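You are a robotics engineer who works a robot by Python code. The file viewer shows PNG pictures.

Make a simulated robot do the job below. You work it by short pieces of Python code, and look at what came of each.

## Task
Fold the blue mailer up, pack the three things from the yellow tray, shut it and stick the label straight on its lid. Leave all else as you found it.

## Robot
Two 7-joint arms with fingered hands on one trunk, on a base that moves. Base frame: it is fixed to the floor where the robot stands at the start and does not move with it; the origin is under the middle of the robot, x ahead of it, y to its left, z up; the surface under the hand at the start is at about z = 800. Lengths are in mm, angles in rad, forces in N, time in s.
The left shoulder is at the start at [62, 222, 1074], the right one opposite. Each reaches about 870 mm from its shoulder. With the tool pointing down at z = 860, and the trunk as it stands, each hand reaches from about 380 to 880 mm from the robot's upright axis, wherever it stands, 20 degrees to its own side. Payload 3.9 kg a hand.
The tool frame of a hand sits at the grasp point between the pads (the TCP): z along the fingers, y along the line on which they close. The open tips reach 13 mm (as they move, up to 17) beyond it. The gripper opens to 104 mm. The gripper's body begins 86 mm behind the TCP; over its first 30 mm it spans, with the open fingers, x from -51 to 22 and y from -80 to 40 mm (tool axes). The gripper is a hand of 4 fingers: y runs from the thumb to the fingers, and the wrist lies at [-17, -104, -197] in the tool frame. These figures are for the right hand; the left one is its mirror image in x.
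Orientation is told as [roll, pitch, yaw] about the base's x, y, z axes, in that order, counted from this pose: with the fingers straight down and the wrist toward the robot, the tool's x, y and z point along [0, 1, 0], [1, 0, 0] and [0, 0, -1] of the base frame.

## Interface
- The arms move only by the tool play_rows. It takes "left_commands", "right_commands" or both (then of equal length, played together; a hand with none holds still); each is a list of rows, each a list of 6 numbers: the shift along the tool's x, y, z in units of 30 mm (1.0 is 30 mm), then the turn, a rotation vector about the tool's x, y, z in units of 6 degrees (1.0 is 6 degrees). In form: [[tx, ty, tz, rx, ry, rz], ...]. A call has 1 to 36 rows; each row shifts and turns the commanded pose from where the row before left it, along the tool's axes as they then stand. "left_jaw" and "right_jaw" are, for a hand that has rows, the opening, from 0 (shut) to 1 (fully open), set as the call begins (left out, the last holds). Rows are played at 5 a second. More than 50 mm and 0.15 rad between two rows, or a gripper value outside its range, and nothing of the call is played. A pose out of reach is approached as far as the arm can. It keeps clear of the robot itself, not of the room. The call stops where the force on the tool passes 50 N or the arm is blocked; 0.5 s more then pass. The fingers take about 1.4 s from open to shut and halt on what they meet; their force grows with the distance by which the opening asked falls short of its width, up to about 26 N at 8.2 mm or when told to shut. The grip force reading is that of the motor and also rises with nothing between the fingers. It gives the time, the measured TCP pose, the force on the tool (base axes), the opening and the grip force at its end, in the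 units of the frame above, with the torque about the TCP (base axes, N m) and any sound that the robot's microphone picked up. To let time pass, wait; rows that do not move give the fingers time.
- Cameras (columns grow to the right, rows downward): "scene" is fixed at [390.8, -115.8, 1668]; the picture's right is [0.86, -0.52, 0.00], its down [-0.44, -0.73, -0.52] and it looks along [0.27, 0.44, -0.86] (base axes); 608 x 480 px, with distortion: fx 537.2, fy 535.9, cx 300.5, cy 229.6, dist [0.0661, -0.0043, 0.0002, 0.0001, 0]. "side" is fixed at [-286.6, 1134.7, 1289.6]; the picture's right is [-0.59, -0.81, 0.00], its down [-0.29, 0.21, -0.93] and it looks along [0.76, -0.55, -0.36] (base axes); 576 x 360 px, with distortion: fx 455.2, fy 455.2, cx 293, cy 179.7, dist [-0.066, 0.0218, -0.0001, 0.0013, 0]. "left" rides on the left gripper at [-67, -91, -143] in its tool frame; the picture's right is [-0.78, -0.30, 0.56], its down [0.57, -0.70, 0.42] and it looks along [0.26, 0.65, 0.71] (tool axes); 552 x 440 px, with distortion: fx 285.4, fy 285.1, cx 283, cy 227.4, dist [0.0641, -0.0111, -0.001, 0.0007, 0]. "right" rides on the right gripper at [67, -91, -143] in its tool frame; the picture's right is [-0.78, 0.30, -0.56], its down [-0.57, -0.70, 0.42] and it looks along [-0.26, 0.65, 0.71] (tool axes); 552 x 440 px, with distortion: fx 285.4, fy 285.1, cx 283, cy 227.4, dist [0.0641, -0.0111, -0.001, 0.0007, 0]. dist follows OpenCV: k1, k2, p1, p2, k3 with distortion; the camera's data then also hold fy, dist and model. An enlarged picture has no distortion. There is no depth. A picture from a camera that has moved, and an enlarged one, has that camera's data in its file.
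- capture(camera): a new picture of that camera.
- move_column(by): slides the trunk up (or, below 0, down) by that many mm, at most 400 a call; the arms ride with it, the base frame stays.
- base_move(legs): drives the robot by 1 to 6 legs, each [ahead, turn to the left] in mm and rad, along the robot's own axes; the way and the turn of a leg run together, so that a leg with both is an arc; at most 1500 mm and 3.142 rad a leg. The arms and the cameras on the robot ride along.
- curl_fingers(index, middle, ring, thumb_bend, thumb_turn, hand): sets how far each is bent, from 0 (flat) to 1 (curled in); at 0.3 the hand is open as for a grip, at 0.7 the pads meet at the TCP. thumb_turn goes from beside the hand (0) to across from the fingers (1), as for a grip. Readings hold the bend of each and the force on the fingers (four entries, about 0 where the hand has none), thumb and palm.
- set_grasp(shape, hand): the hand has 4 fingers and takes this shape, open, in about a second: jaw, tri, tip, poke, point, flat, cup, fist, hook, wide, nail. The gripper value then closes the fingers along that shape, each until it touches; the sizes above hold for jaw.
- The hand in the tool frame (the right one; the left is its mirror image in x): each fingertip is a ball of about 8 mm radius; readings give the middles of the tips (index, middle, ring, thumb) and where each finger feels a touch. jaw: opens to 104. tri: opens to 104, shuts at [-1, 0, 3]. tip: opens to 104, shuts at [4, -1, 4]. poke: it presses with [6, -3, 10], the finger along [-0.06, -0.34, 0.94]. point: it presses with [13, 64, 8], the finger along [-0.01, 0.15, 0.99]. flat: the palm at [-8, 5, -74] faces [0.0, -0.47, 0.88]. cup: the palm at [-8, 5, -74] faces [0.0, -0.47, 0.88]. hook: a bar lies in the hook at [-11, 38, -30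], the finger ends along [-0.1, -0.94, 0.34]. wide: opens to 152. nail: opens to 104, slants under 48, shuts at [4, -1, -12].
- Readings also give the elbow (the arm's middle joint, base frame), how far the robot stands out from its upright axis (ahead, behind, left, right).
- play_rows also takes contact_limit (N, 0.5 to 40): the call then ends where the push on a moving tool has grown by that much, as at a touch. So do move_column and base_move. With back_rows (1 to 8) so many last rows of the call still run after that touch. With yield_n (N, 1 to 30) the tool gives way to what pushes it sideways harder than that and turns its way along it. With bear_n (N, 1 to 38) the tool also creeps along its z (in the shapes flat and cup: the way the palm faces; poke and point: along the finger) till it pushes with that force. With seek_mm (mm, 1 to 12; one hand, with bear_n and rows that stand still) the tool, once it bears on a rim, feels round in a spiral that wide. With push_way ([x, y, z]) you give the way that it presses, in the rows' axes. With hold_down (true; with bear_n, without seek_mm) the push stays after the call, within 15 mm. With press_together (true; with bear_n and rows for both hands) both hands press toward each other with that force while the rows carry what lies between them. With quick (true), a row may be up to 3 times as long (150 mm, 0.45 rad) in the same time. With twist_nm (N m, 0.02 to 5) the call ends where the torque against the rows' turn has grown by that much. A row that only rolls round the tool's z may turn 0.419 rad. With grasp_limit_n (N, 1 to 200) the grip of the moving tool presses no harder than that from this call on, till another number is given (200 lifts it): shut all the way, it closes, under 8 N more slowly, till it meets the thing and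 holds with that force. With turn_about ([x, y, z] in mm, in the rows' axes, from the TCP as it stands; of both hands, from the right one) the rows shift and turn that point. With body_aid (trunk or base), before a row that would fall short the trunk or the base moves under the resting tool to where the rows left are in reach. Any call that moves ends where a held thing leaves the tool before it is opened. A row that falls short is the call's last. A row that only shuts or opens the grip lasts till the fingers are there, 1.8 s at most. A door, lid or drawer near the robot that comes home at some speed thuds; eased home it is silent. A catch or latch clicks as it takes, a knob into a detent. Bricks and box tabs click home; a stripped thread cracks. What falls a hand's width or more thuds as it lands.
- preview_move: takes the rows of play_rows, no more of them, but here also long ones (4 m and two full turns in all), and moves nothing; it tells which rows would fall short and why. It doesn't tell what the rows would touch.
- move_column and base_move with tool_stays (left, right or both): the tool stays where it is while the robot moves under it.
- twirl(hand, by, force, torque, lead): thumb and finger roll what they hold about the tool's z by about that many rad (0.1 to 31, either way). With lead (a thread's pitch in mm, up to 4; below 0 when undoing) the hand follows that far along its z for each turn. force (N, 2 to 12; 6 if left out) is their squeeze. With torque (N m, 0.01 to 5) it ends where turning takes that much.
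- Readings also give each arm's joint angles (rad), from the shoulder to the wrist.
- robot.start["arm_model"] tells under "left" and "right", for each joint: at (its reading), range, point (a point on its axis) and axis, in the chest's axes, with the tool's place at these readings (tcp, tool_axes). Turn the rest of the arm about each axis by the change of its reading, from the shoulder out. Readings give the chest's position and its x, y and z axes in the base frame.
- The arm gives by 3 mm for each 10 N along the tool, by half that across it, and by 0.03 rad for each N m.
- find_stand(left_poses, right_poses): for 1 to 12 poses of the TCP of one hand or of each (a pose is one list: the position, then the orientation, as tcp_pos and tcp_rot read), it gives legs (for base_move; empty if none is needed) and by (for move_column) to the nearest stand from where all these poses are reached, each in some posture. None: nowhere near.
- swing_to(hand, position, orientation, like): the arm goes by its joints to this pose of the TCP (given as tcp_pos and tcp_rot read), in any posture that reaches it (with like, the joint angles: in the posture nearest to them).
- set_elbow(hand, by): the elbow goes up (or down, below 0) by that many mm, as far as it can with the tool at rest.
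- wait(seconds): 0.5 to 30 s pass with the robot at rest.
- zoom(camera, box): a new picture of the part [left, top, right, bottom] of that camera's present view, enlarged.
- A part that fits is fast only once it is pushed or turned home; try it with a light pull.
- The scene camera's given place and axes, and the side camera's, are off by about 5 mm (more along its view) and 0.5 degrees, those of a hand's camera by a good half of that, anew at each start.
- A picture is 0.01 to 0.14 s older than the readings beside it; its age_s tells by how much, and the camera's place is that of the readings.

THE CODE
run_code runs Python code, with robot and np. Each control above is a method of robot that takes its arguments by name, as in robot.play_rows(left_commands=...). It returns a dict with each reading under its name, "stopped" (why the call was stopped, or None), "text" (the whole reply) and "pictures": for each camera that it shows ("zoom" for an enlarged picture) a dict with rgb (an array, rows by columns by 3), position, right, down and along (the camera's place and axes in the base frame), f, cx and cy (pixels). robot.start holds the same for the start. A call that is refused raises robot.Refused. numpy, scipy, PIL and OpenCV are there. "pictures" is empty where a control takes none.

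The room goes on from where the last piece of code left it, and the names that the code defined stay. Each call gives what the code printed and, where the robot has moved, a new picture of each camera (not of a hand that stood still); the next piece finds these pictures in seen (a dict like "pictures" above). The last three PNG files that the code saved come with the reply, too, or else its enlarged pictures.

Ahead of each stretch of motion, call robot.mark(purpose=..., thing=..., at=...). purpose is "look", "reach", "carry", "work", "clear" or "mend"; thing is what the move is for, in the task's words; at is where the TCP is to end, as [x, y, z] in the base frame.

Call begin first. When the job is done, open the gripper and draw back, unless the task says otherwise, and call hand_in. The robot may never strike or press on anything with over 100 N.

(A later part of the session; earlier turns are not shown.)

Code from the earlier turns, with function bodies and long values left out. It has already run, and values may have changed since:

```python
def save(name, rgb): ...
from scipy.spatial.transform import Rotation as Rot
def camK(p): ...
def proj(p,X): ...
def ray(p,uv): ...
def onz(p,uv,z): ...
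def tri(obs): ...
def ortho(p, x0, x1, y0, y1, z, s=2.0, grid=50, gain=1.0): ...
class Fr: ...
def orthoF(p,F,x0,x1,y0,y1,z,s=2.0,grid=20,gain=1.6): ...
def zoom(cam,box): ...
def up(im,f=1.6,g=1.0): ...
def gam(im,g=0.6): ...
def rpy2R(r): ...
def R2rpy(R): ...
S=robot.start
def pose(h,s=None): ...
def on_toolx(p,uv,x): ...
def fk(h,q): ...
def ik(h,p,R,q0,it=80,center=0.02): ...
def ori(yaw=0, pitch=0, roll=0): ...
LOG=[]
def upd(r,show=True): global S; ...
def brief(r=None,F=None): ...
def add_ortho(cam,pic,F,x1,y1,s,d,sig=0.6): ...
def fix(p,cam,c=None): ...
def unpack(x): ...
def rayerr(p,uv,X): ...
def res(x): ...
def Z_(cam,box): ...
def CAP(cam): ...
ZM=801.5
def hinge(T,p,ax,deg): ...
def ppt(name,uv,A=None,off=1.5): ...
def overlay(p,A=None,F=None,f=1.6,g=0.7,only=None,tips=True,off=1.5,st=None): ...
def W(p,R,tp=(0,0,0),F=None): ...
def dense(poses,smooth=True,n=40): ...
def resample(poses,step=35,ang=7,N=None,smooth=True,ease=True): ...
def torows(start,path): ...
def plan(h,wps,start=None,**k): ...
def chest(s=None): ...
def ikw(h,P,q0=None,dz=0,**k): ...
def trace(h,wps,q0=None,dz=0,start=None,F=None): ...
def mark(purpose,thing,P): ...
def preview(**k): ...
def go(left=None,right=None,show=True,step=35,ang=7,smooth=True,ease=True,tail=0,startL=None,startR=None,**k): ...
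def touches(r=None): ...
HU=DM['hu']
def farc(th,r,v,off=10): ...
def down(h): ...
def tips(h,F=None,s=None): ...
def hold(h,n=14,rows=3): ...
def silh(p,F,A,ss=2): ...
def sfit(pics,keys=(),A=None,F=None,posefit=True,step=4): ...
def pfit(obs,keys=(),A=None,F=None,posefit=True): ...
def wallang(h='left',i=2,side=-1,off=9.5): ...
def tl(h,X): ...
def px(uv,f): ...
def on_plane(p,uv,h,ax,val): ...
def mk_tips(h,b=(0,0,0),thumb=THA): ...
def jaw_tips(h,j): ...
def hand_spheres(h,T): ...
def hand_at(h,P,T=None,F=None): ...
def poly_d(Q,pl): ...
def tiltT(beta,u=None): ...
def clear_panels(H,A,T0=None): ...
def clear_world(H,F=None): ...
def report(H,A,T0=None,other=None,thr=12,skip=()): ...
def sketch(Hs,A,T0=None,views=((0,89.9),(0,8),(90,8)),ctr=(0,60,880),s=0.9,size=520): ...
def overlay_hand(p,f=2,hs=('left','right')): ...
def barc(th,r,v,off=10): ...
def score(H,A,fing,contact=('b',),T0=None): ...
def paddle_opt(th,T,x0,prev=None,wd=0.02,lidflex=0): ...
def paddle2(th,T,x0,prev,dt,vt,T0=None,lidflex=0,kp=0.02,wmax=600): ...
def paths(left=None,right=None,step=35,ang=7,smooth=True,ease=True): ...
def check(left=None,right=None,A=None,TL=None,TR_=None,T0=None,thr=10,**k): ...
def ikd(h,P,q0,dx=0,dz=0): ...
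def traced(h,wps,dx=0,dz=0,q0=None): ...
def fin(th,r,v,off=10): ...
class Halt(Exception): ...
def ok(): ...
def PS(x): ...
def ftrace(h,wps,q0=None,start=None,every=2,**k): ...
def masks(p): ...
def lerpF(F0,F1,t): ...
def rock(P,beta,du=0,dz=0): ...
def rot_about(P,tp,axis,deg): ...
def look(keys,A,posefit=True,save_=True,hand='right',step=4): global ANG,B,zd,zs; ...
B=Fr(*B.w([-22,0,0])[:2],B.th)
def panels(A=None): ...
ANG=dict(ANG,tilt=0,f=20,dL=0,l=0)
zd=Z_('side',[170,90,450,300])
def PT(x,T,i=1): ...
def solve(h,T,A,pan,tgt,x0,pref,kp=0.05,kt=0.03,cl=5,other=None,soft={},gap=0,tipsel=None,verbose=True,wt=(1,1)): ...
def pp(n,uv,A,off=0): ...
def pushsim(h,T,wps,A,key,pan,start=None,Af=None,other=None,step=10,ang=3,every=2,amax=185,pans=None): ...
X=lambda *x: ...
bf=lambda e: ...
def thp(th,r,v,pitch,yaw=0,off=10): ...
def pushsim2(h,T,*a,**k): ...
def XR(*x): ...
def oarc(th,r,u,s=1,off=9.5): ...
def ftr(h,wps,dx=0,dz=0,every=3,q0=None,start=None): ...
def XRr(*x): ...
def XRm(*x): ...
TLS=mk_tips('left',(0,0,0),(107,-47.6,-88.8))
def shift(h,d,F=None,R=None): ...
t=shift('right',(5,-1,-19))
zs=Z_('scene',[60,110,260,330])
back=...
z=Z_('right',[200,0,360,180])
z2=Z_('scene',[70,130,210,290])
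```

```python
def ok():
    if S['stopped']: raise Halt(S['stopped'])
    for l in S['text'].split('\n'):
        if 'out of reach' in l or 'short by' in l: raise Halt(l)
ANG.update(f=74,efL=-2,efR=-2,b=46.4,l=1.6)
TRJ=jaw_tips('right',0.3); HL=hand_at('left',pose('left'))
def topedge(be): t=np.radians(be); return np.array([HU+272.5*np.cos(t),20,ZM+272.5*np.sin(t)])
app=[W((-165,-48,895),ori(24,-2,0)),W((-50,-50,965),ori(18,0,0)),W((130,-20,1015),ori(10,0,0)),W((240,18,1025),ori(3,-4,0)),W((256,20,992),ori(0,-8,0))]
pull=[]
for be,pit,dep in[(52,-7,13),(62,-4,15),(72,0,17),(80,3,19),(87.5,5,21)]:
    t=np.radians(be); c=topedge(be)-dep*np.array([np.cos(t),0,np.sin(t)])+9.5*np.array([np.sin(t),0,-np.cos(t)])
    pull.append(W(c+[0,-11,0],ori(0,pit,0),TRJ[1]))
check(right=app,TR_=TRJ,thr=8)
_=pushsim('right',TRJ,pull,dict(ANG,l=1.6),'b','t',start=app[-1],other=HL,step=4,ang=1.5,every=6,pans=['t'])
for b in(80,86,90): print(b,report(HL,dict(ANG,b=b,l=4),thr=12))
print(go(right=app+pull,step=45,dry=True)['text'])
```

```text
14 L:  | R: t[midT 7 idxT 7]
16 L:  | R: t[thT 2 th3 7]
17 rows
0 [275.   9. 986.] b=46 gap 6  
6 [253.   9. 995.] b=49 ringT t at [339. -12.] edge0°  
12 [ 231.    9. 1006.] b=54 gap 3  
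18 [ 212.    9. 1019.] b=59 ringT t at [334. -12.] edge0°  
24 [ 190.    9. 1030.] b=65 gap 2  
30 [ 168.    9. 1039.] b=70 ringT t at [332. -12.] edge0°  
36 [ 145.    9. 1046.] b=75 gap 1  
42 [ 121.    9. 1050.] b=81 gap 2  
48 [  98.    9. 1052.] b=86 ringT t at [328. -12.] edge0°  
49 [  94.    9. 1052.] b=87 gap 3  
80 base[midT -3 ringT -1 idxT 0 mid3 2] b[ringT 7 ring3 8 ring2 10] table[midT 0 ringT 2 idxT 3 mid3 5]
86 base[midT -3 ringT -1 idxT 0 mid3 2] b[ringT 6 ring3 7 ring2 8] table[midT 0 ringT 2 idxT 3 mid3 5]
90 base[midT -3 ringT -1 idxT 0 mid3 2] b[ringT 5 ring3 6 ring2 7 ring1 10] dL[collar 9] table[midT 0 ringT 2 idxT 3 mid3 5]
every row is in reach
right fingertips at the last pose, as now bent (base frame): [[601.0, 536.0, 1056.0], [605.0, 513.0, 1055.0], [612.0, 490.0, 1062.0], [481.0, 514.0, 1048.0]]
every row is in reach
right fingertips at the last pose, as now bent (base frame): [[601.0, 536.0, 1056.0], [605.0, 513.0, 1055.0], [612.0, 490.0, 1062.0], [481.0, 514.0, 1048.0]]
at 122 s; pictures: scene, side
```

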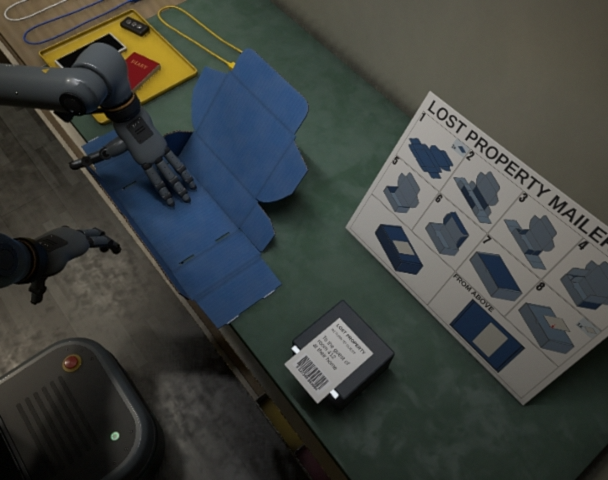

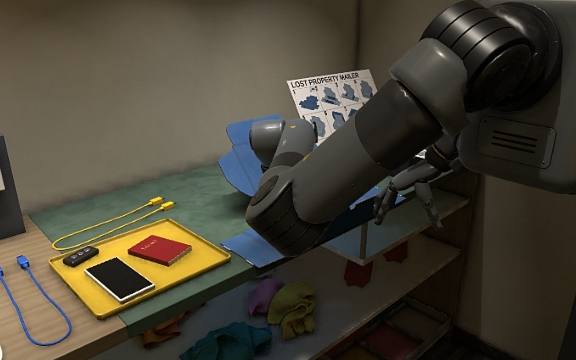

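```python
app=[W((-165,-48,895),ori(24,-2,0)),W((-50,-50,965),ori(18,0,0)),W((130,-20,1017),ori(10,0,0)),W((236,18,1028),ori(3,-4,0)),W((251,20,993),ori(0,-8,0))]
TRJ=jaw_tips('right',0.2); pull=[]
for be,pit,dep in[(53,-7,13),(62,-4,15),(72,0,17),(80,3,19),(88.5,5,21)]:
    t=np.radians(be); c=topedge(be)-dep*np.array([np.cos(t),0,np.sin(t)])+9.5*np.array([np.sin(t),0,-np.cos(t)])
    pull.append(W(c+[0,-11,0],ori(0,pit,0),TRJ[1]))
mark('reach','blue mailer lid (tuck flap)',app[-1])
go(right=app,step=45,right_jaw=0.45); ok()
print(np.round(tips('right')))
zs=Z_('scene',[150,20,330,200]); save('a.png',overlay(zs,f=1.6))
```

```text
t 126.5 stopped: None
  L box [  3.  116.9 815. ] rpy [  1.5  17.2 -80. ] F [-2.1  5.9 21.9] w 165.9 ff [0.1, 22.5, 0.2, 0.1, 0.1, 0.1]
  R box [253.1  17.4 992.6] rpy [-0.3  7.8 -0.2] F [0. 0. 0.] w 46.9 ff [0.0, 0.0, 0.0, 0.0, 0.0, 0.0]
[[283.  27. 984.]
 [282.   6. 984.]
 [285. -14. 989.]
 [221.  17. 994.]]
at 126 s; pictures: scene, right, side, a.png
```

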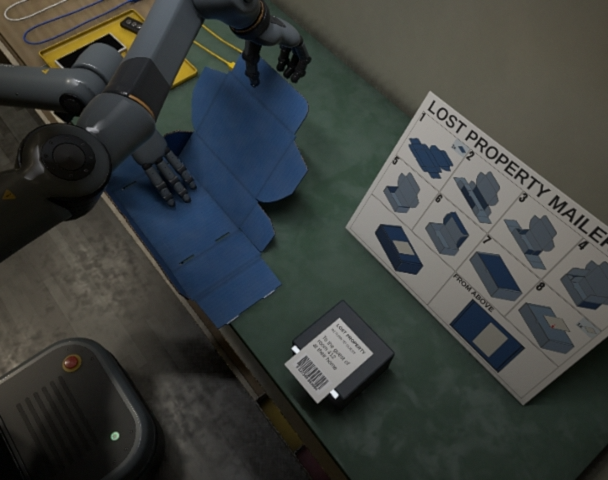

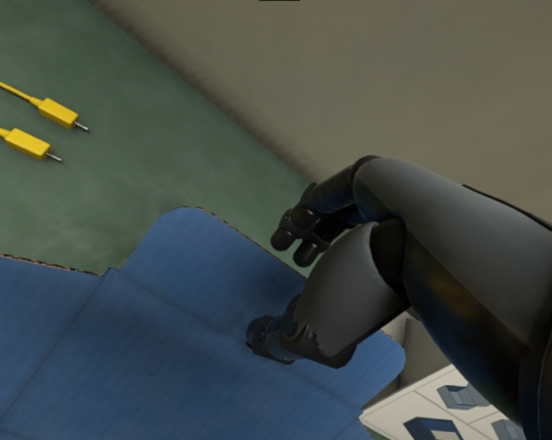

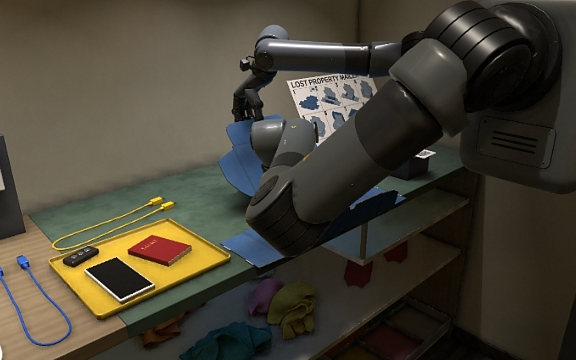

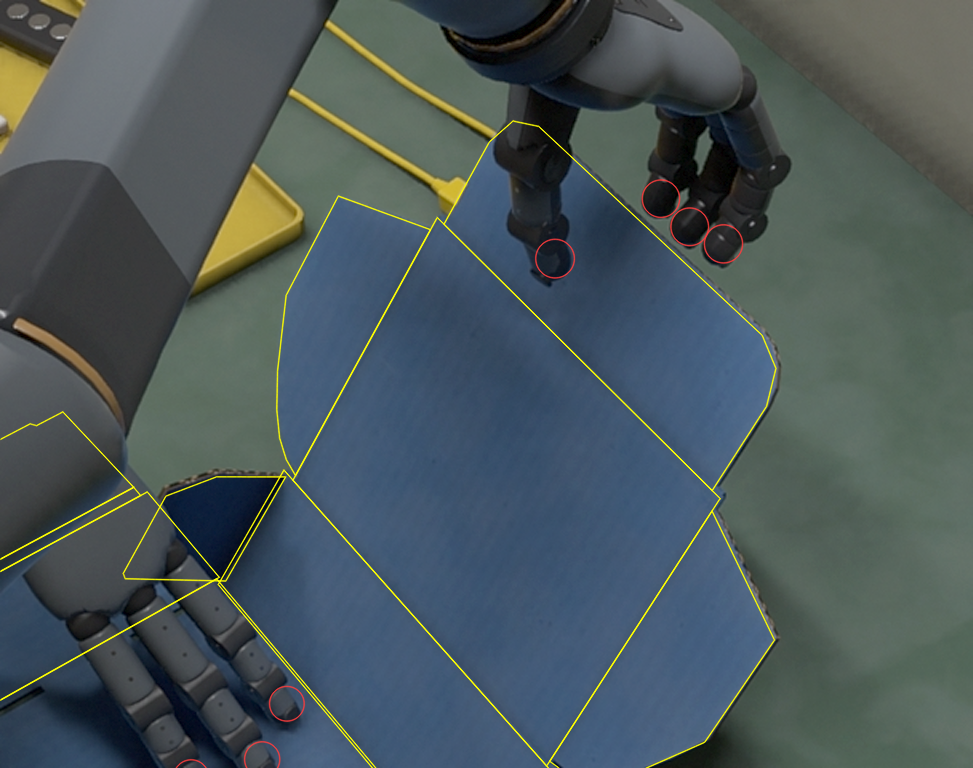

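```python
mark('work','blue mailer back wall and lid',pull[-1])
go(right=pull,step=24,right_jaw=0.2); ok()
print(np.round(tips('right')),S['right_touch'])
ANG.update(b=86,l=3)
zs=Z_('scene',[60,45,330,330]); save('a.png',overlay(zs,f=2)); zd=Z_('side',[170,20,450,300]); save('c.png',overlay(zd,f=2)); save('b.png',overlay(CAP('left'),f=2))
```

```text
t 129.7 stopped: None
  L box [  3.7 116.3 815.1] rpy [  1.5  17.2 -80. ] F [-2.1  5.6 22.1] w 165.6 ff [0.5, 22.1, 0.1, 0.0, 0.0, 0.1]
  R box [  71.    22.  1057.3] rpy [ 0.1 -4.6 -0.2] F [ 0.1 -0.   0.2] w 21.5 ff [0.1, 0.2, 0.1, 0.1, 0.1, 0.0]
Traceback (most recent call last):
  File "code89", line 3, in <module>
    print(np.round(tips('right')),S['right_touch'])
                                  ~^^^^^^^^^^^^^^^
KeyError: 'right_touch'
at 130 s; pictures: scene, right, side
```

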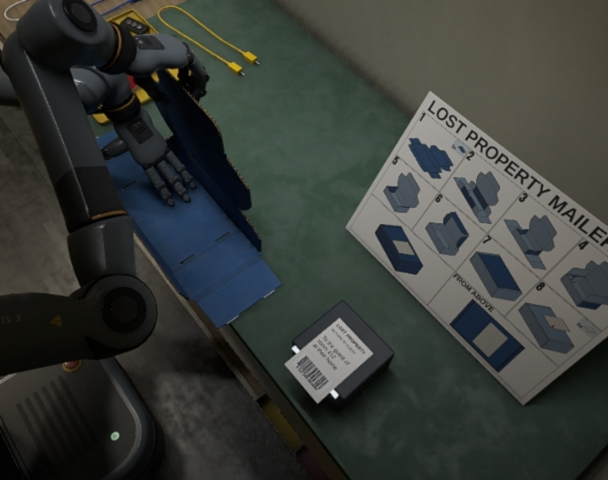

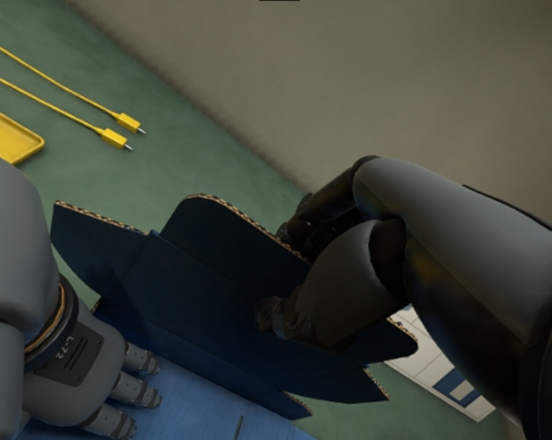

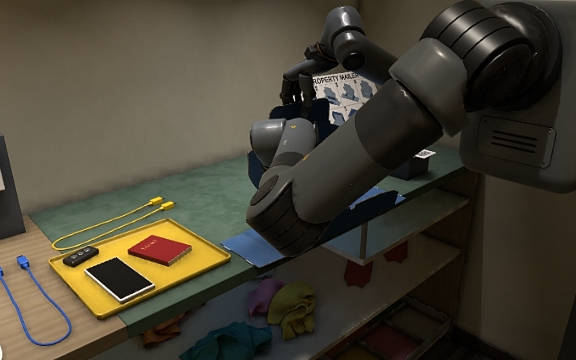

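```python
print(np.round(tips('right')))
ANG.update(b=84,l=4,t=1)
zs=Z_('scene',[160,60,320,290]); save('a.png',overlay(zs,f=2)); cr=CAP('right'); save('c.png',overlay(cr,f=2,g=0.5)); save('b.png',overlay(CAP('left'),f=2,g=0.5))
```

```text
[[  89.   30. 1054.]
 [  89.   11. 1054.]
 [  90.   -9. 1059.]
 [  52.   22. 1052.]]
at 130 s; pictures: a.png, c.png, b.png
```

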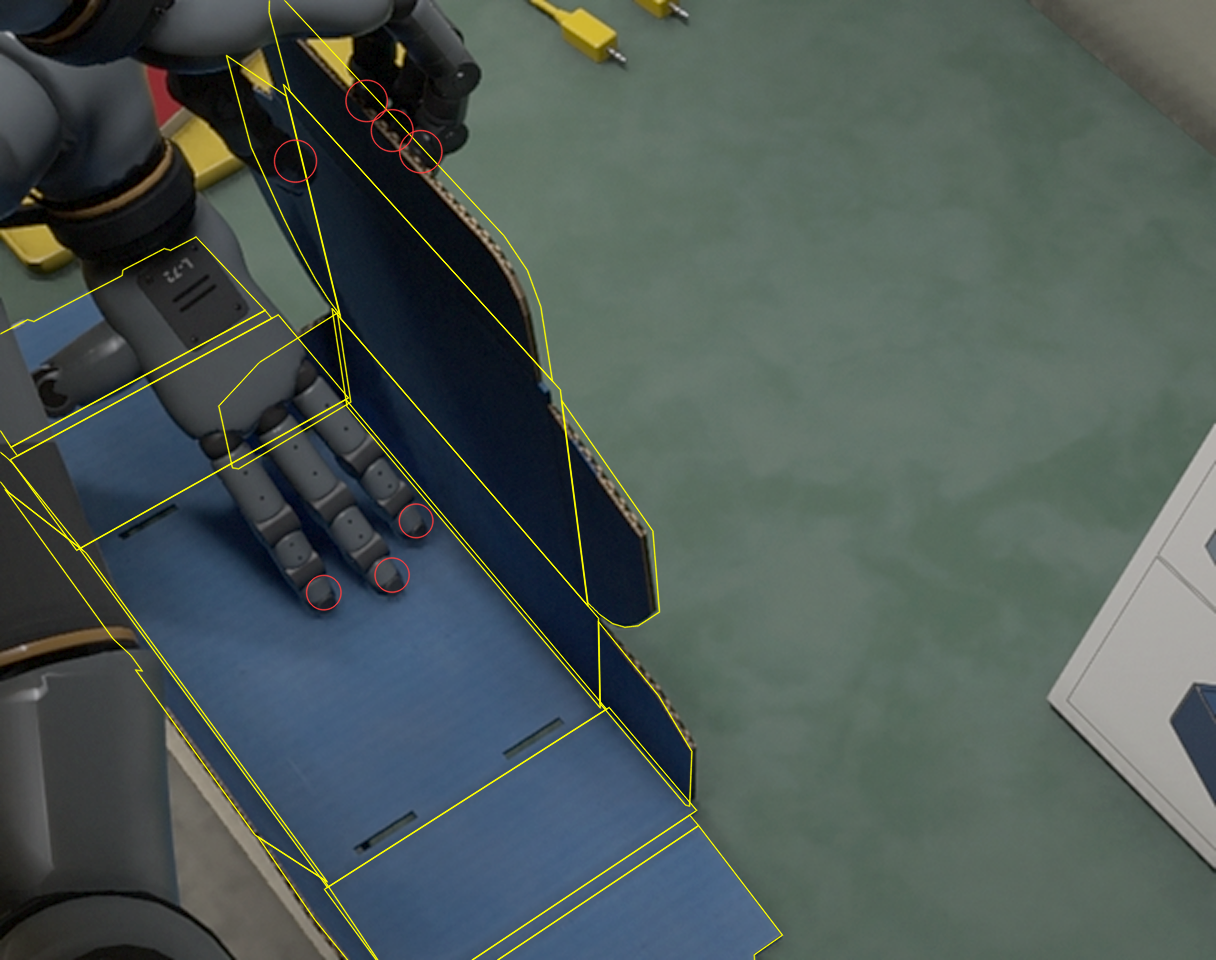

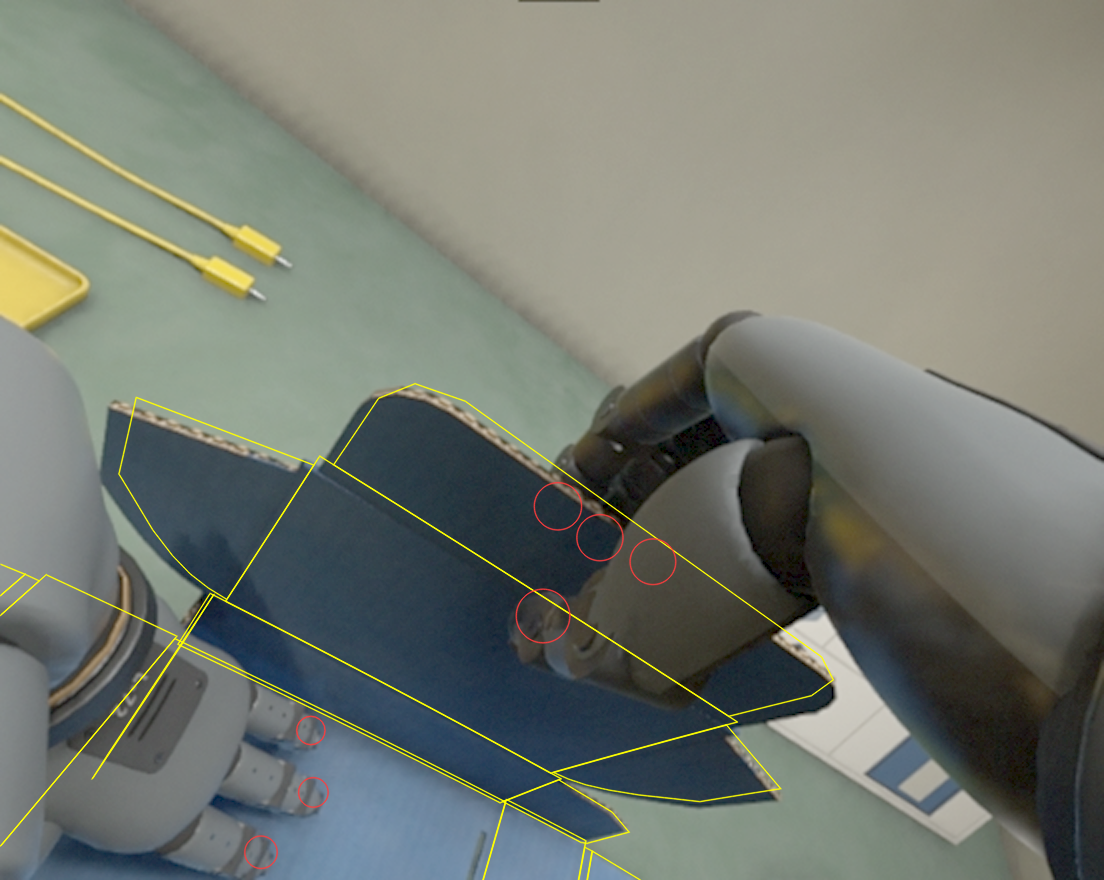

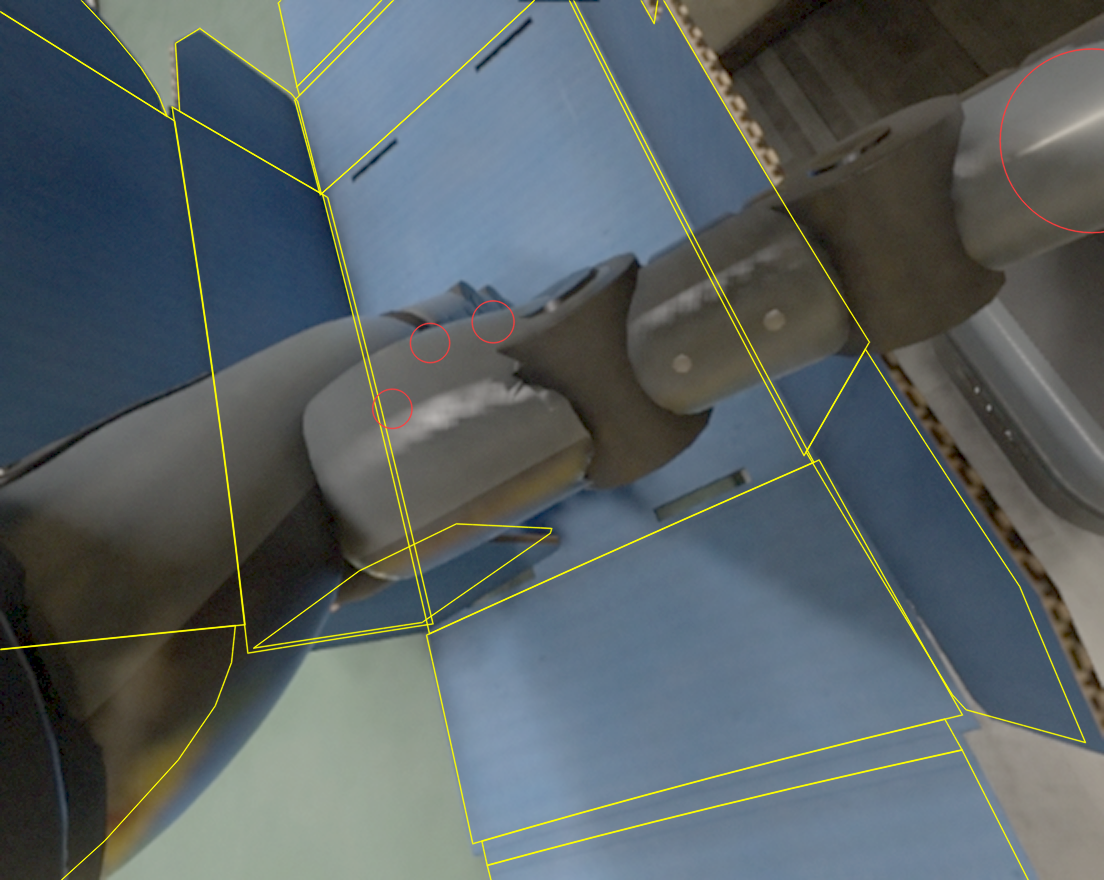

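```python
t=W((55,21,1055),ori(0,6,0))
mark('work','blue mailer back wall and lid',t)
go(right=[t],step=6,tail=2,right_jaw=0.0); ok()
print(np.round(tips('right')),S.get('right_touch'))
hold('right',6,rows=3); ok()
ANG.update(b=89,l=6.5,t=1)
zs=Z_('scene',[100,60,320,330]); save('a.png',overlay(zs,f=2)); save('b.png',overlay(CAP('left'),f=2,g=0.5))
```

```text
t 131.4 stopped: None
  L box [  3.7 116.3 815.1] rpy [  1.5  17.2 -80. ] F [-1.9  6.  22.7] w 165.5 ff [0.4, 22.1, 0.1, 0.1, 0.0, 0.0]
  R box [  55.    20.9 1053.1] rpy [ 0.  -6.2  0.4] F [ 0.4  0.7 -0.8] w 0.1 ff [14.0, 5.0, 4.8, 0.0, 23.5, 0.1]
[[  60.   28. 1050.]
 [  61.    9. 1051.]
 [  60.  -10. 1054.]
 [  47.   20. 1050.]] [[7.0, 0.9, 3.1], [-11.0, -0.8, 2.5], [-29.8, 0.1, 0.7], [-1.3, -1.5, 1.4]]
t 132.2 stopped: None
  L box [  3.4 116.2 815.3] rpy [  1.5  17.3 -79.8] F [-0.7  5.1 22.3] w 165.5 ff [0.6, 21.4, 0.0, 0.0, 0.1, 0.1]
  R box [  54.5   20.8 1052.7] rpy [-0.1 -6.5  0.4] F [0.2 0.5 6.5] w 0.1 ff [14.9, 5.5, 5.2, 0.0, 25.3, 0.0]
at 132 s; pictures: scene, right, side, a.png, b.png
```

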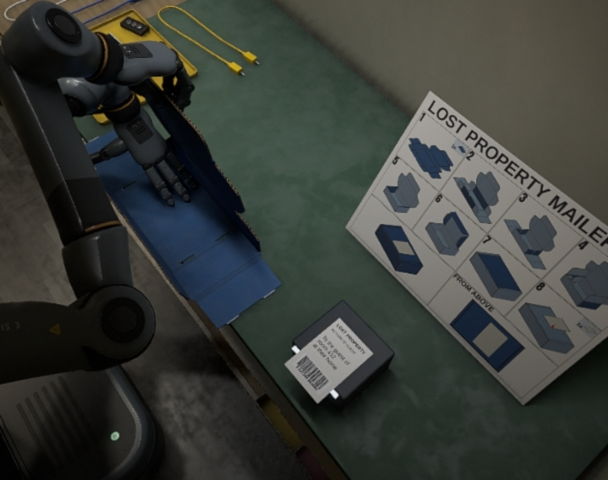

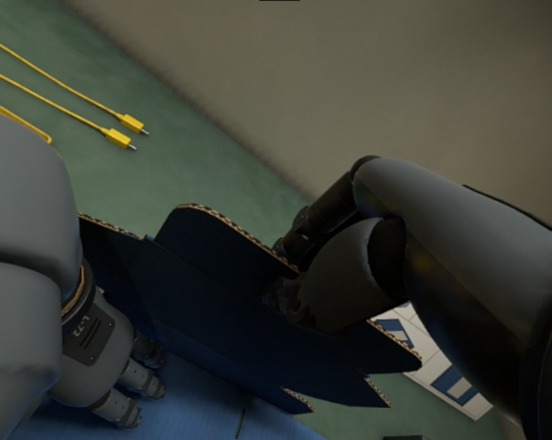

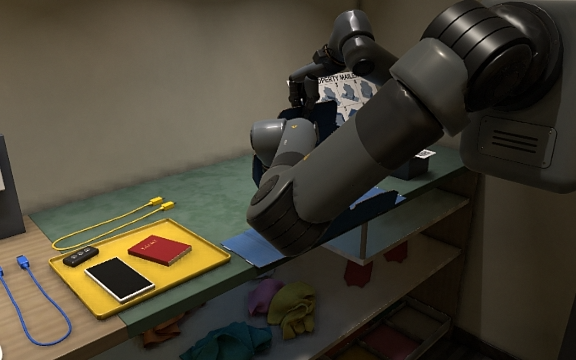

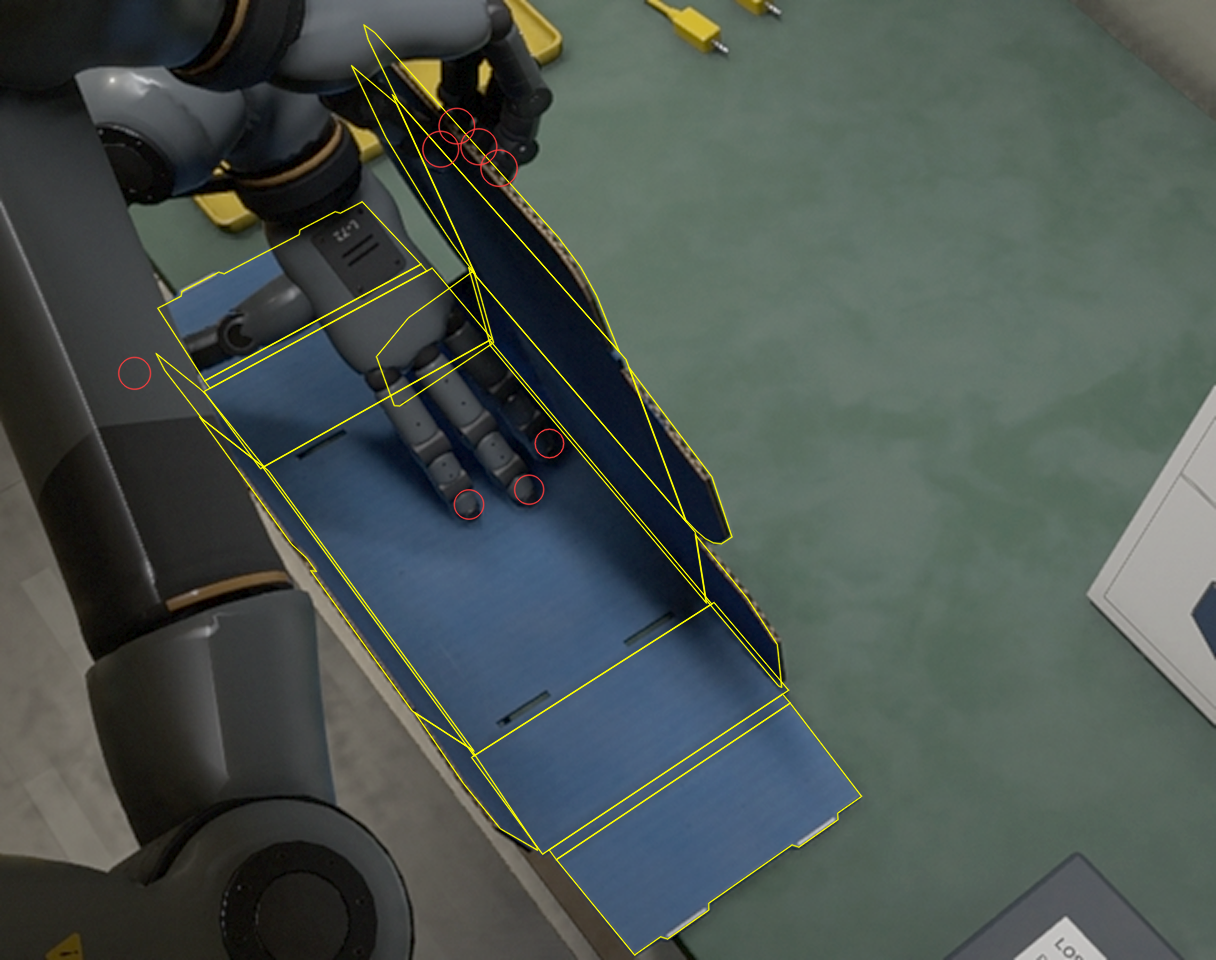

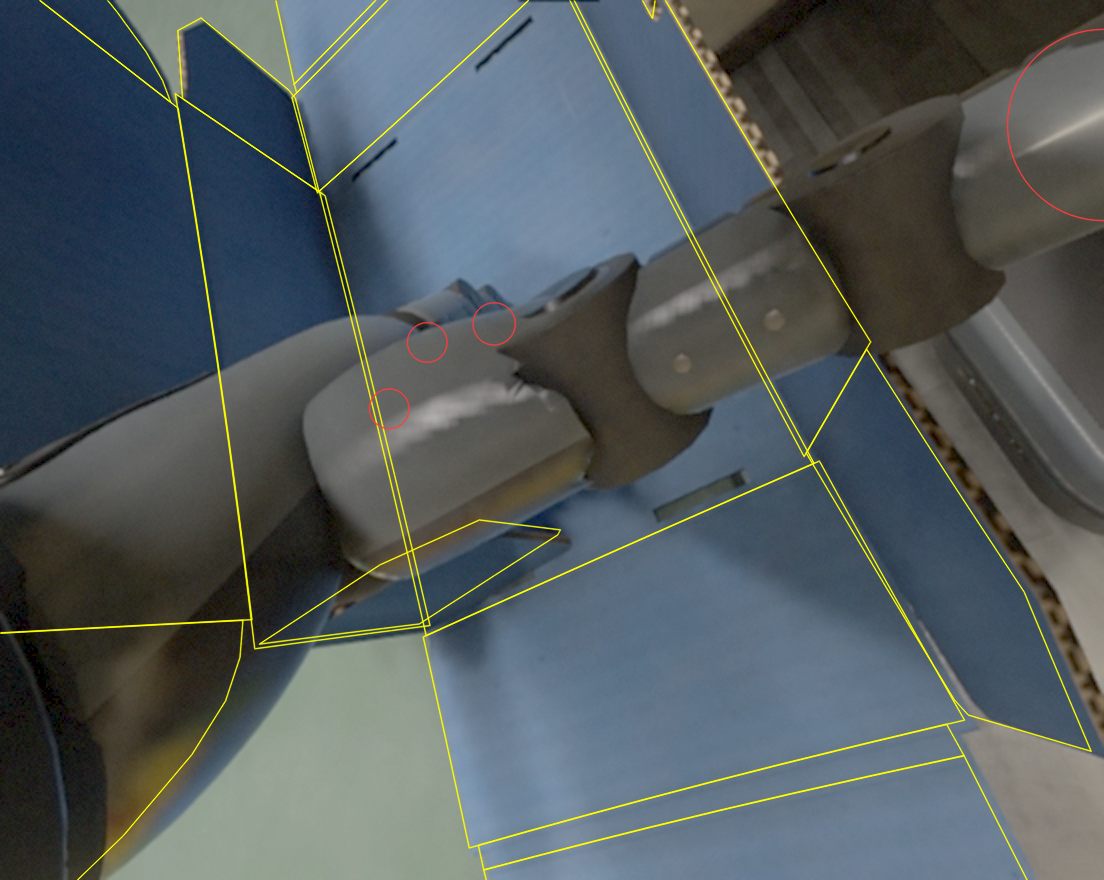

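```python
ANG.update(b=88.5,l=6.5,t=1,ebL=94,f=74)
HR=hand_at('right',pose('right'))
ff=lambda e: dict(f=np.interp(e,[-3,8,60,90,120,150,180],[74,79,79,76,71,66,65]))
sf={}
for e,d,r_,pref in [(0,52,26,(-72,0,0)),(30,52,26,(-72,0,0)),(60,52,26,(-74,-3,0)),(90,52,24,(-78,-8,0)),(120,52,24,(-82,-12,0)),(145,54,24,(-85,-15,0)),(162,54,24,(-88,-18,0))]:
    A=dict(ANG,efL=e,**ff(e)); tgt=(-HU-r_,110.2+d); x0=np.r_[pp('efL',tgt,A,-10)+([-22,0,0] if e<50 else [22,0,0] if e>100 else [0,0,0]),pref]
    sf[e]=solve('left',TLS,A,'efL',tgt,x0,pref,other=HR)
```

```text
{'f': 75, 'b': 88, 'efL': 0} [-113.  144.  820.  -71.    1.    1.] ringT at [-99. 162.] n 9.6 efL[ringT 0 ring3 0 ring2 1]
{'f': 79, 'b': 88, 'efL': 30} [-85. 142. 826. -72.   0.  -0.] ringT at [-99. 162.] n 9.5 efL[ringT 0 ring3 2]
{'f': 79, 'b': 88, 'efL': 60} [-43. 142. 834. -74.  -3.  -0.] midT at [-99. 162.] n 9.5 efL[midT -0 mid3 3 ringT 4]
{'f': 76, 'b': 88, 'efL': 90} [-29. 120. 837. -78.  -8.  -0.] midT at [-97. 162.] n 9.5 efL[midT -0 mid3 3 idxT 6]
{'f': 71, 'b': 88, 'efL': 120} [-18. 100. 830. -67. -12.  -3.] idxT at [-98. 147.] n 9.7 efL[idxT 0 idx3 2 idx2 5] ebL[ringT 4]
{'f': 67, 'b': 88, 'efL': 145} [-20.  63. 833. -85. -15.  -0.] idxT at [-98. 164.] n 9.5 efL[idxT -0 idx3 2] ebL[ring2 6]
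{'f': 66, 'b': 88, 'efL': 162} [-33.  52. 828. -88. -18.  -0.] idxT at [-97. 164.] n 9.5 efL[idxT -0 idx3 2]
at 132 s; pictures: none, as the robot has not moved
```

```python
ef_in=[X(18,18,840,-79,-17,0),X(-45,105,898,-76,-8,0),X(-118,152,888,-72,-2,0),X(-136,152,832,-71,0,0)]
ef_push=[X(-110,146,823,-71,0,0),X(-80,145,826,-72,0,0),X(-46,141,833,-74,-3,0),X(-30,119,836,-76,-8,0),X(-21,92,833,-78,-13,0),X(-22,63,832,-85,-16,0),X(-35,51,828,-88,-18,0)]
_=pushsim('left',TLS,ef_in+ef_push,dict(ANG,efL=-2),'efL','efL',Af=ff,other=HR,step=6,ang=2,every=4)
print(go(left=ef_in+ef_push,step=30,dry=True)['text'][:200])
```

```text
0 [ 31.  13. 808.] efL=-2 gap 46  base[midT -3 mid3 2 idxT 3 ringT 5] table[midT 0]
4 [ 23.  16. 831.] efL=-2 gap 71  
8 [ 11.  23. 851.] efL=-2 gap 86  
12 [ -0.  39. 866.] efL=-2 gap 78  
16 [-11.  58. 878.] efL=-2 gap 63  
20 [-23.  77. 888.] efL=-2 gap 46  
24 [-36.  96. 895.] efL=-2 gap 35  
28 [-53. 112. 899.] efL=-2 gap 30  
32 [-72. 125. 899.] efL=-2 gap 31  
36 [-91. 138. 897.] efL=-2 gap 25  
40 [-109.  148.  892.] efL=-2 gap 26  
44 [-124.  153.  879.] efL=-2 gap 19  
48 [-131.  153.  857.] efL=-2 gap 9  
52 [-136.  152.  836.] efL=-2 gap 15  
56 [-119.  148.  824.] efL=-2 gap 3  
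60 [-96. 145. 824.] efL=17 ringT efL at [-99. 162.] edge0°  
64 [-74. 144. 826.] efL=39 ringT efL at [-98. 168.] edge0°  
68 [-54. 142. 831.] efL=54 ringT efL at [-98. 179.] edge0°  
72 [-37. 132. 835.] efL=74 midT efL at [-98. 157.] edge0°  
76 [-27. 112. 836.] efL=98 midT efL at [-94. 163.] edge0°  
80 [-21.  90. 833.] efL=127 idxT efL at [-100.  147.] edge0°  ebL[ringT -8 ring3 -8 ring2 -1]
84 [-20.  67. 833.] efL=144 idxT efL at [-97. 161.] edge0°  ebL[ring2 3]
87 [-35.  51. 828.] efL=165 idxT efL at [-98. 164.] edge0°  
every row is in reach
left fingertips at the last pose, as now bent (base frame): [[400.0, 541.0, 822.0], [430.0, 529.0, 817.0], [456.0, 547.0, 819.0], [299.0, 633.0, 939.0]]
every row is in reach
left fingertips at the last pose, as now bent (base frame): [[400.0, 541.0, 822.0], [430.0, 529.0, 817.0], [456.0, 547.0, 819.0], [299.0, 633.0, 939.0]]
at 132 s; pictures: scene, side
```

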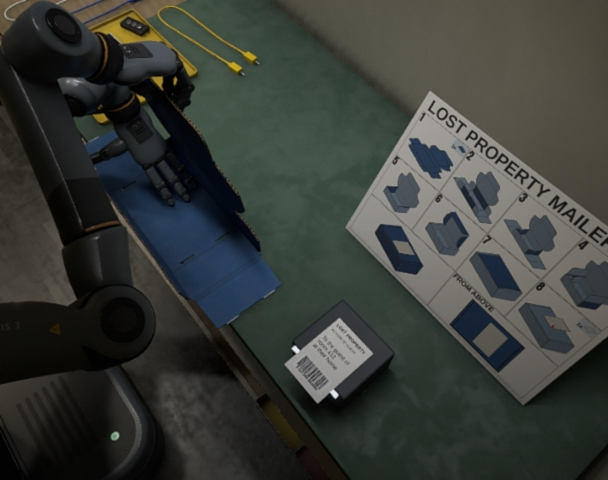

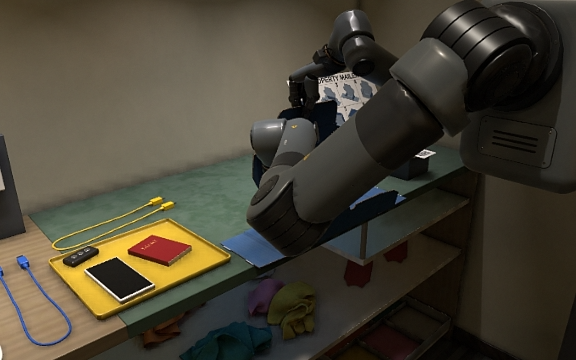

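```python
def cmdpose(h,r=None):
    r=r or S; p,R=pose(h,r); F=np.array(r[h+'_wrist_force']); M=np.array(r[h+'_moment']); z=R[:,2]
    Fa=z*(F@z); d=0.3*Fa+0.15*(F-Fa)
    return p-d, Rot.from_rotvec(-0.03*M).as_matrix()@R
cp=cmdpose('left'); print(np.round(B.l(cp[0])),np.round(np.degrees(R2rpy(B.R.T@cp[1])),1))
ef_push=[X(-110,146,824,-71,0,0),X(-80,143,826,-72,0,0),X(-52,137,833,-73,-3,0),X(-37,118,836,-75,-8,0),X(-34,94,834,-78,-13,0),X(-32,70,832,-84,-16,0),X(-38,54,828,-88,-18,0)]
_=pushsim('left',TLS,ef_push,dict(ANG,efL=-2),'efL','efL',start=ef_in[-1],Af=ff,other=HR,step=6,ang=2,every=3)
mark('reach','blue mailer front-left ear',ef_in[-1])
go(left=ef_in,startL=cp,step=32); ok()
print(np.round(tips('left')))
zs=Z_('scene',[60,60,320,330]); save('a.png',overlay(zs,f=2)); save('b.png',overlay(CAP('left'),f=2,g=0.5)); save('c.png',overlay(CAP('right'),f=2,g=0.5))
```

```text
[  3. 116. 809.] [  1.1  21.5 -80. ]
0 [-131.  150.  830.] efL=-2 gap 12  
3 [-115.  147.  824.] efL=-1 ringT efL at [-104.  165.] edge0°  
6 [-98. 145. 824.] efL=15 ringT efL at [-100.  162.] edge0°  
9 [-82. 143. 826.] efL=33 ringT efL at [-98. 164.] edge0°  
12 [-66. 140. 828.] efL=48 ringT efL at [-98. 170.] edge0°  
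15 [-51. 137. 833.] efL=60 midT efL at [-100.  147.] edge0°  
18 [-41. 126. 835.] efL=81 midT efL at [-99. 151.] edge0°  
21 [-36. 111. 836.] efL=102 idxT efL at [-108.  128.] edge0°  
24 [-34.  94. 834.] efL=136 idxT efL at [-104.  135.] edge0°  ebL[ringT 4]
27 [-32.  78. 833.] efL=147 idxT efL at [-102.  146.] edge0°  ebL[ring2 2 ring3 4]
30 [-35.  60. 830.] efL=162 idxT efL at [-100.  157.] edge0°  
31 [-38.  54. 828.] efL=167 idxT efL at [-100.  160.] edge0°  
t 135.1 stopped: None
  L box [-182.2  254.3  810.9] rpy [ -1.    0.6 -71.4] F [-0.6  0.2  0.4] w 165.4 ff [0.0, 0.0, 0.0, 0.1, 0.0, 0.0]
  R box [  56.5   21.2 1053.3] rpy [-0.1 -6.4  0.4] F [-0.4  0.7  5.5] w 0.1 ff [15.2, 5.2, 5.7, 0.0, 25.6, 0.1]
[[-166.  159.  834.]
 [-138.  158.  828.]
 [-113.  174.  833.]
 [-297.  265.  902.]]
at 135 s; pictures: scene, left, side, a.png, b.png, c.png
```

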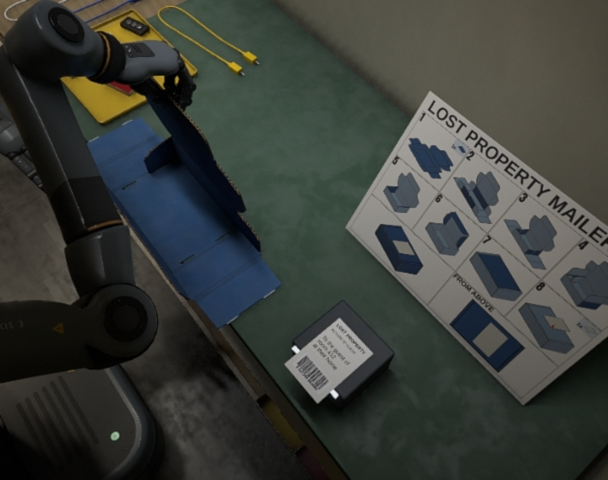

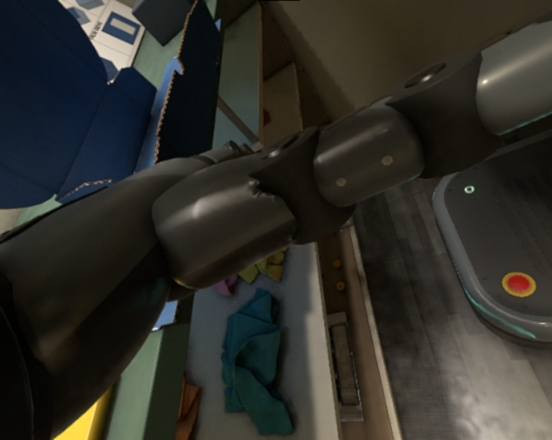

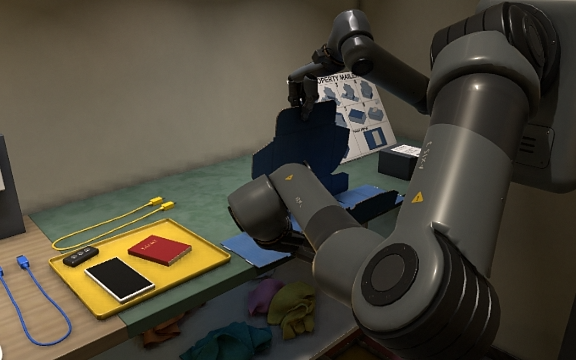

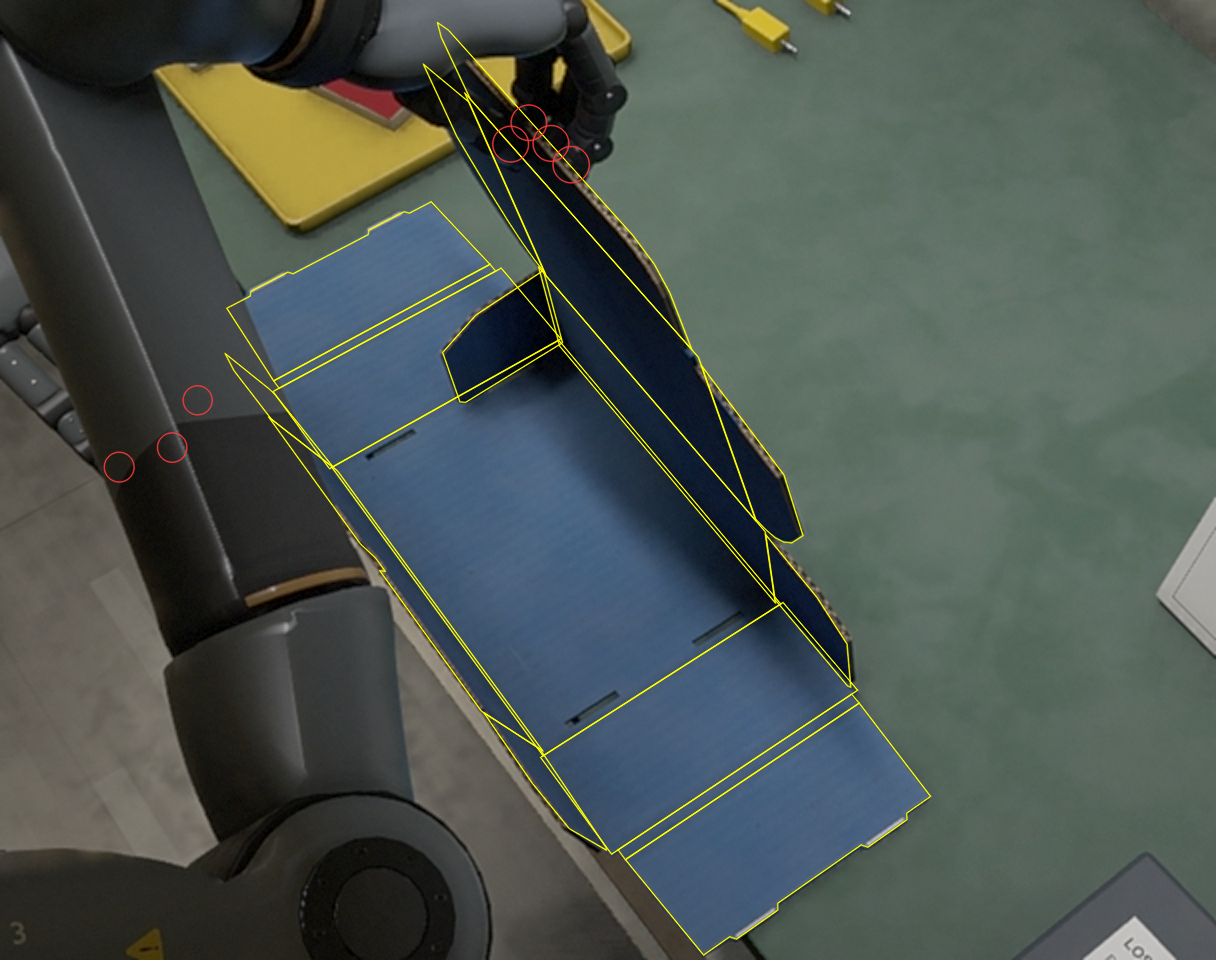

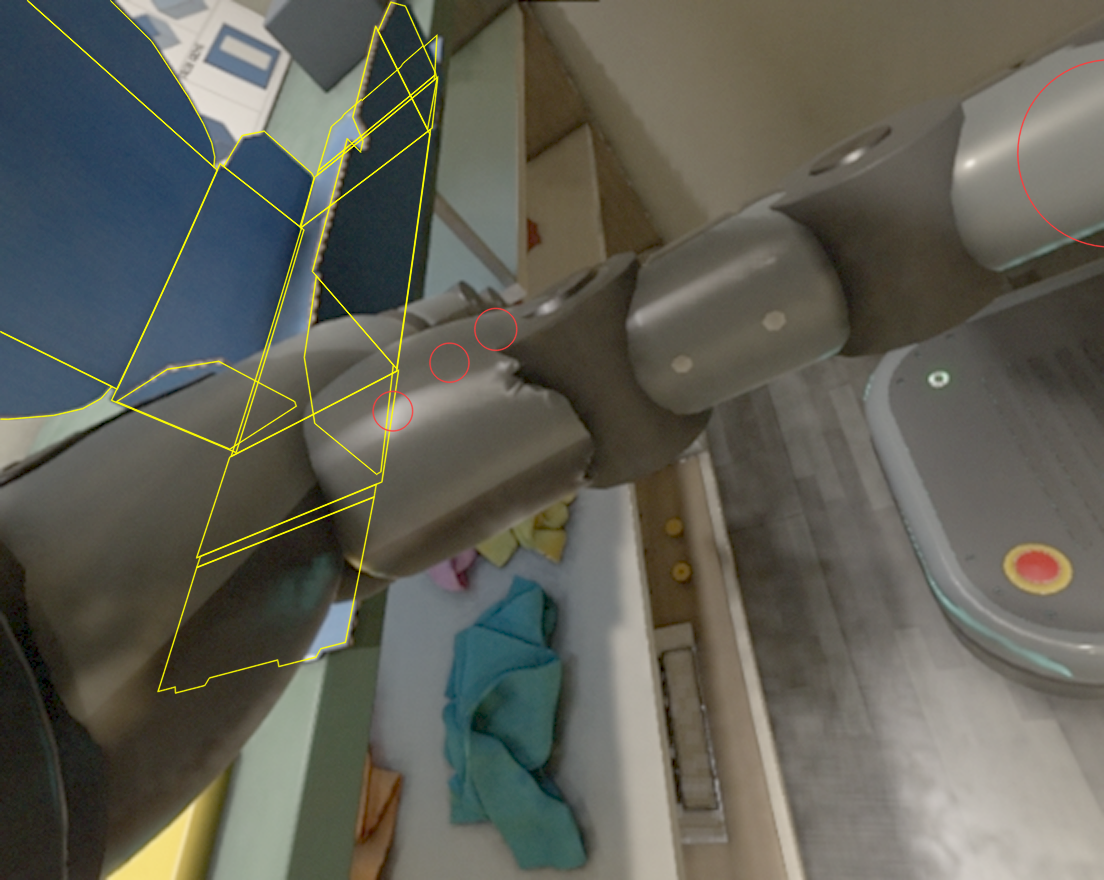

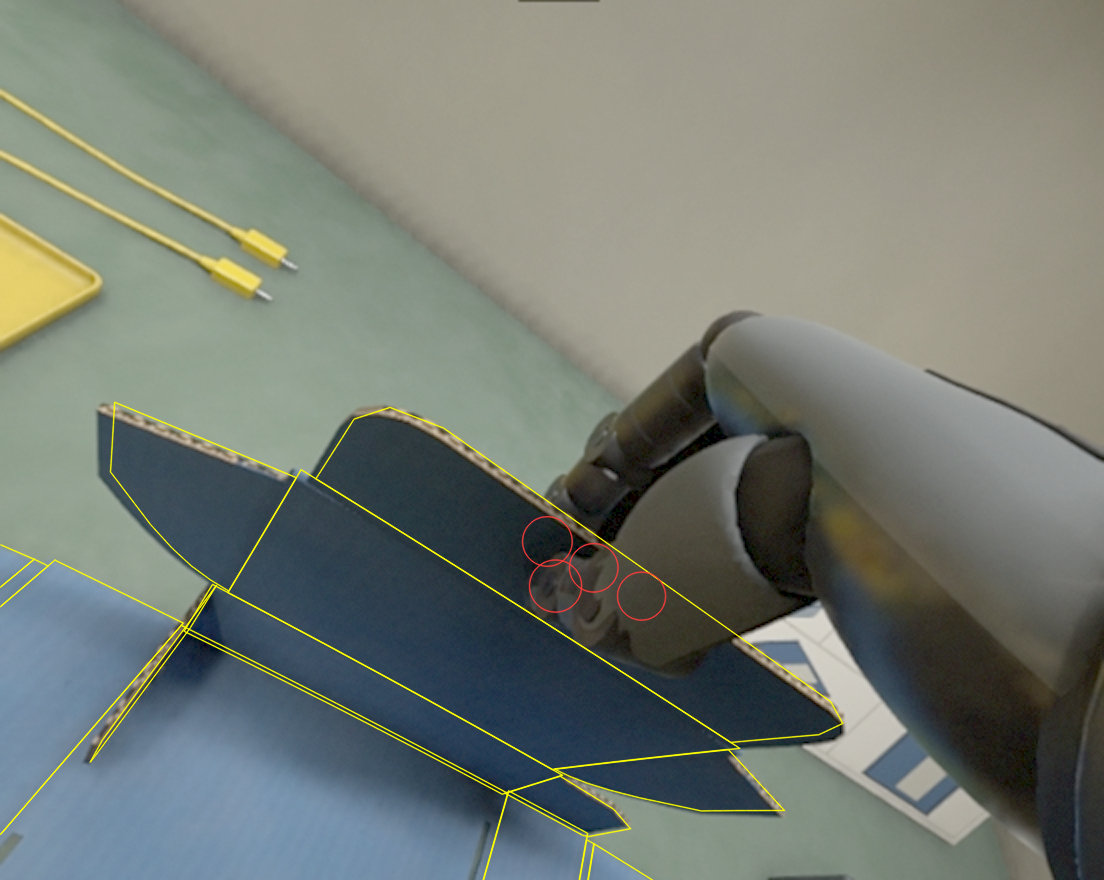

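```python
ef_push[-1]=X(-37,55,829,-88,-18,0)
mark('work','blue mailer front-left ear',ef_push[-1])
go(left=ef_push,step=22,ang=6); ok()
print(np.round(tips('left')),S.get('left_touch'))
A=dict(f=66,efL=165)
zs=Z_('scene',[90,100,230,260]); save('a.png',overlay(zs,A,f=2)); save('b.png',overlay(CAP('left'),A,f=2,g=0.5))
```

```text
t 137.6 stopped: None
  L box [-52.7 159.5 841.6] rpy [  0.1  18.2 -88. ] F [-1.5  1.2 -0.6] w 165.4 ff [0.1, 0.0, 0.9, 0.0, 0.0, 0.0]
  R box [  58.4   21.1 1043.3] rpy [ 0.  -6.5  0.1] F [ 1.3 -1.7  1.5] w 0.1 ff [20.1, 3.3, 3.0, 0.0, 24.3, 0.1]
[[ -65.   61.  834.]
 [ -38.   54.  827.]
 [ -10.   53.  840.]
 [-160.  173.  941.]] [None, None, [46.0, 104.3, -32.2], None]
at 138 s; pictures: scene, right, left, side, a.png, b.png
```

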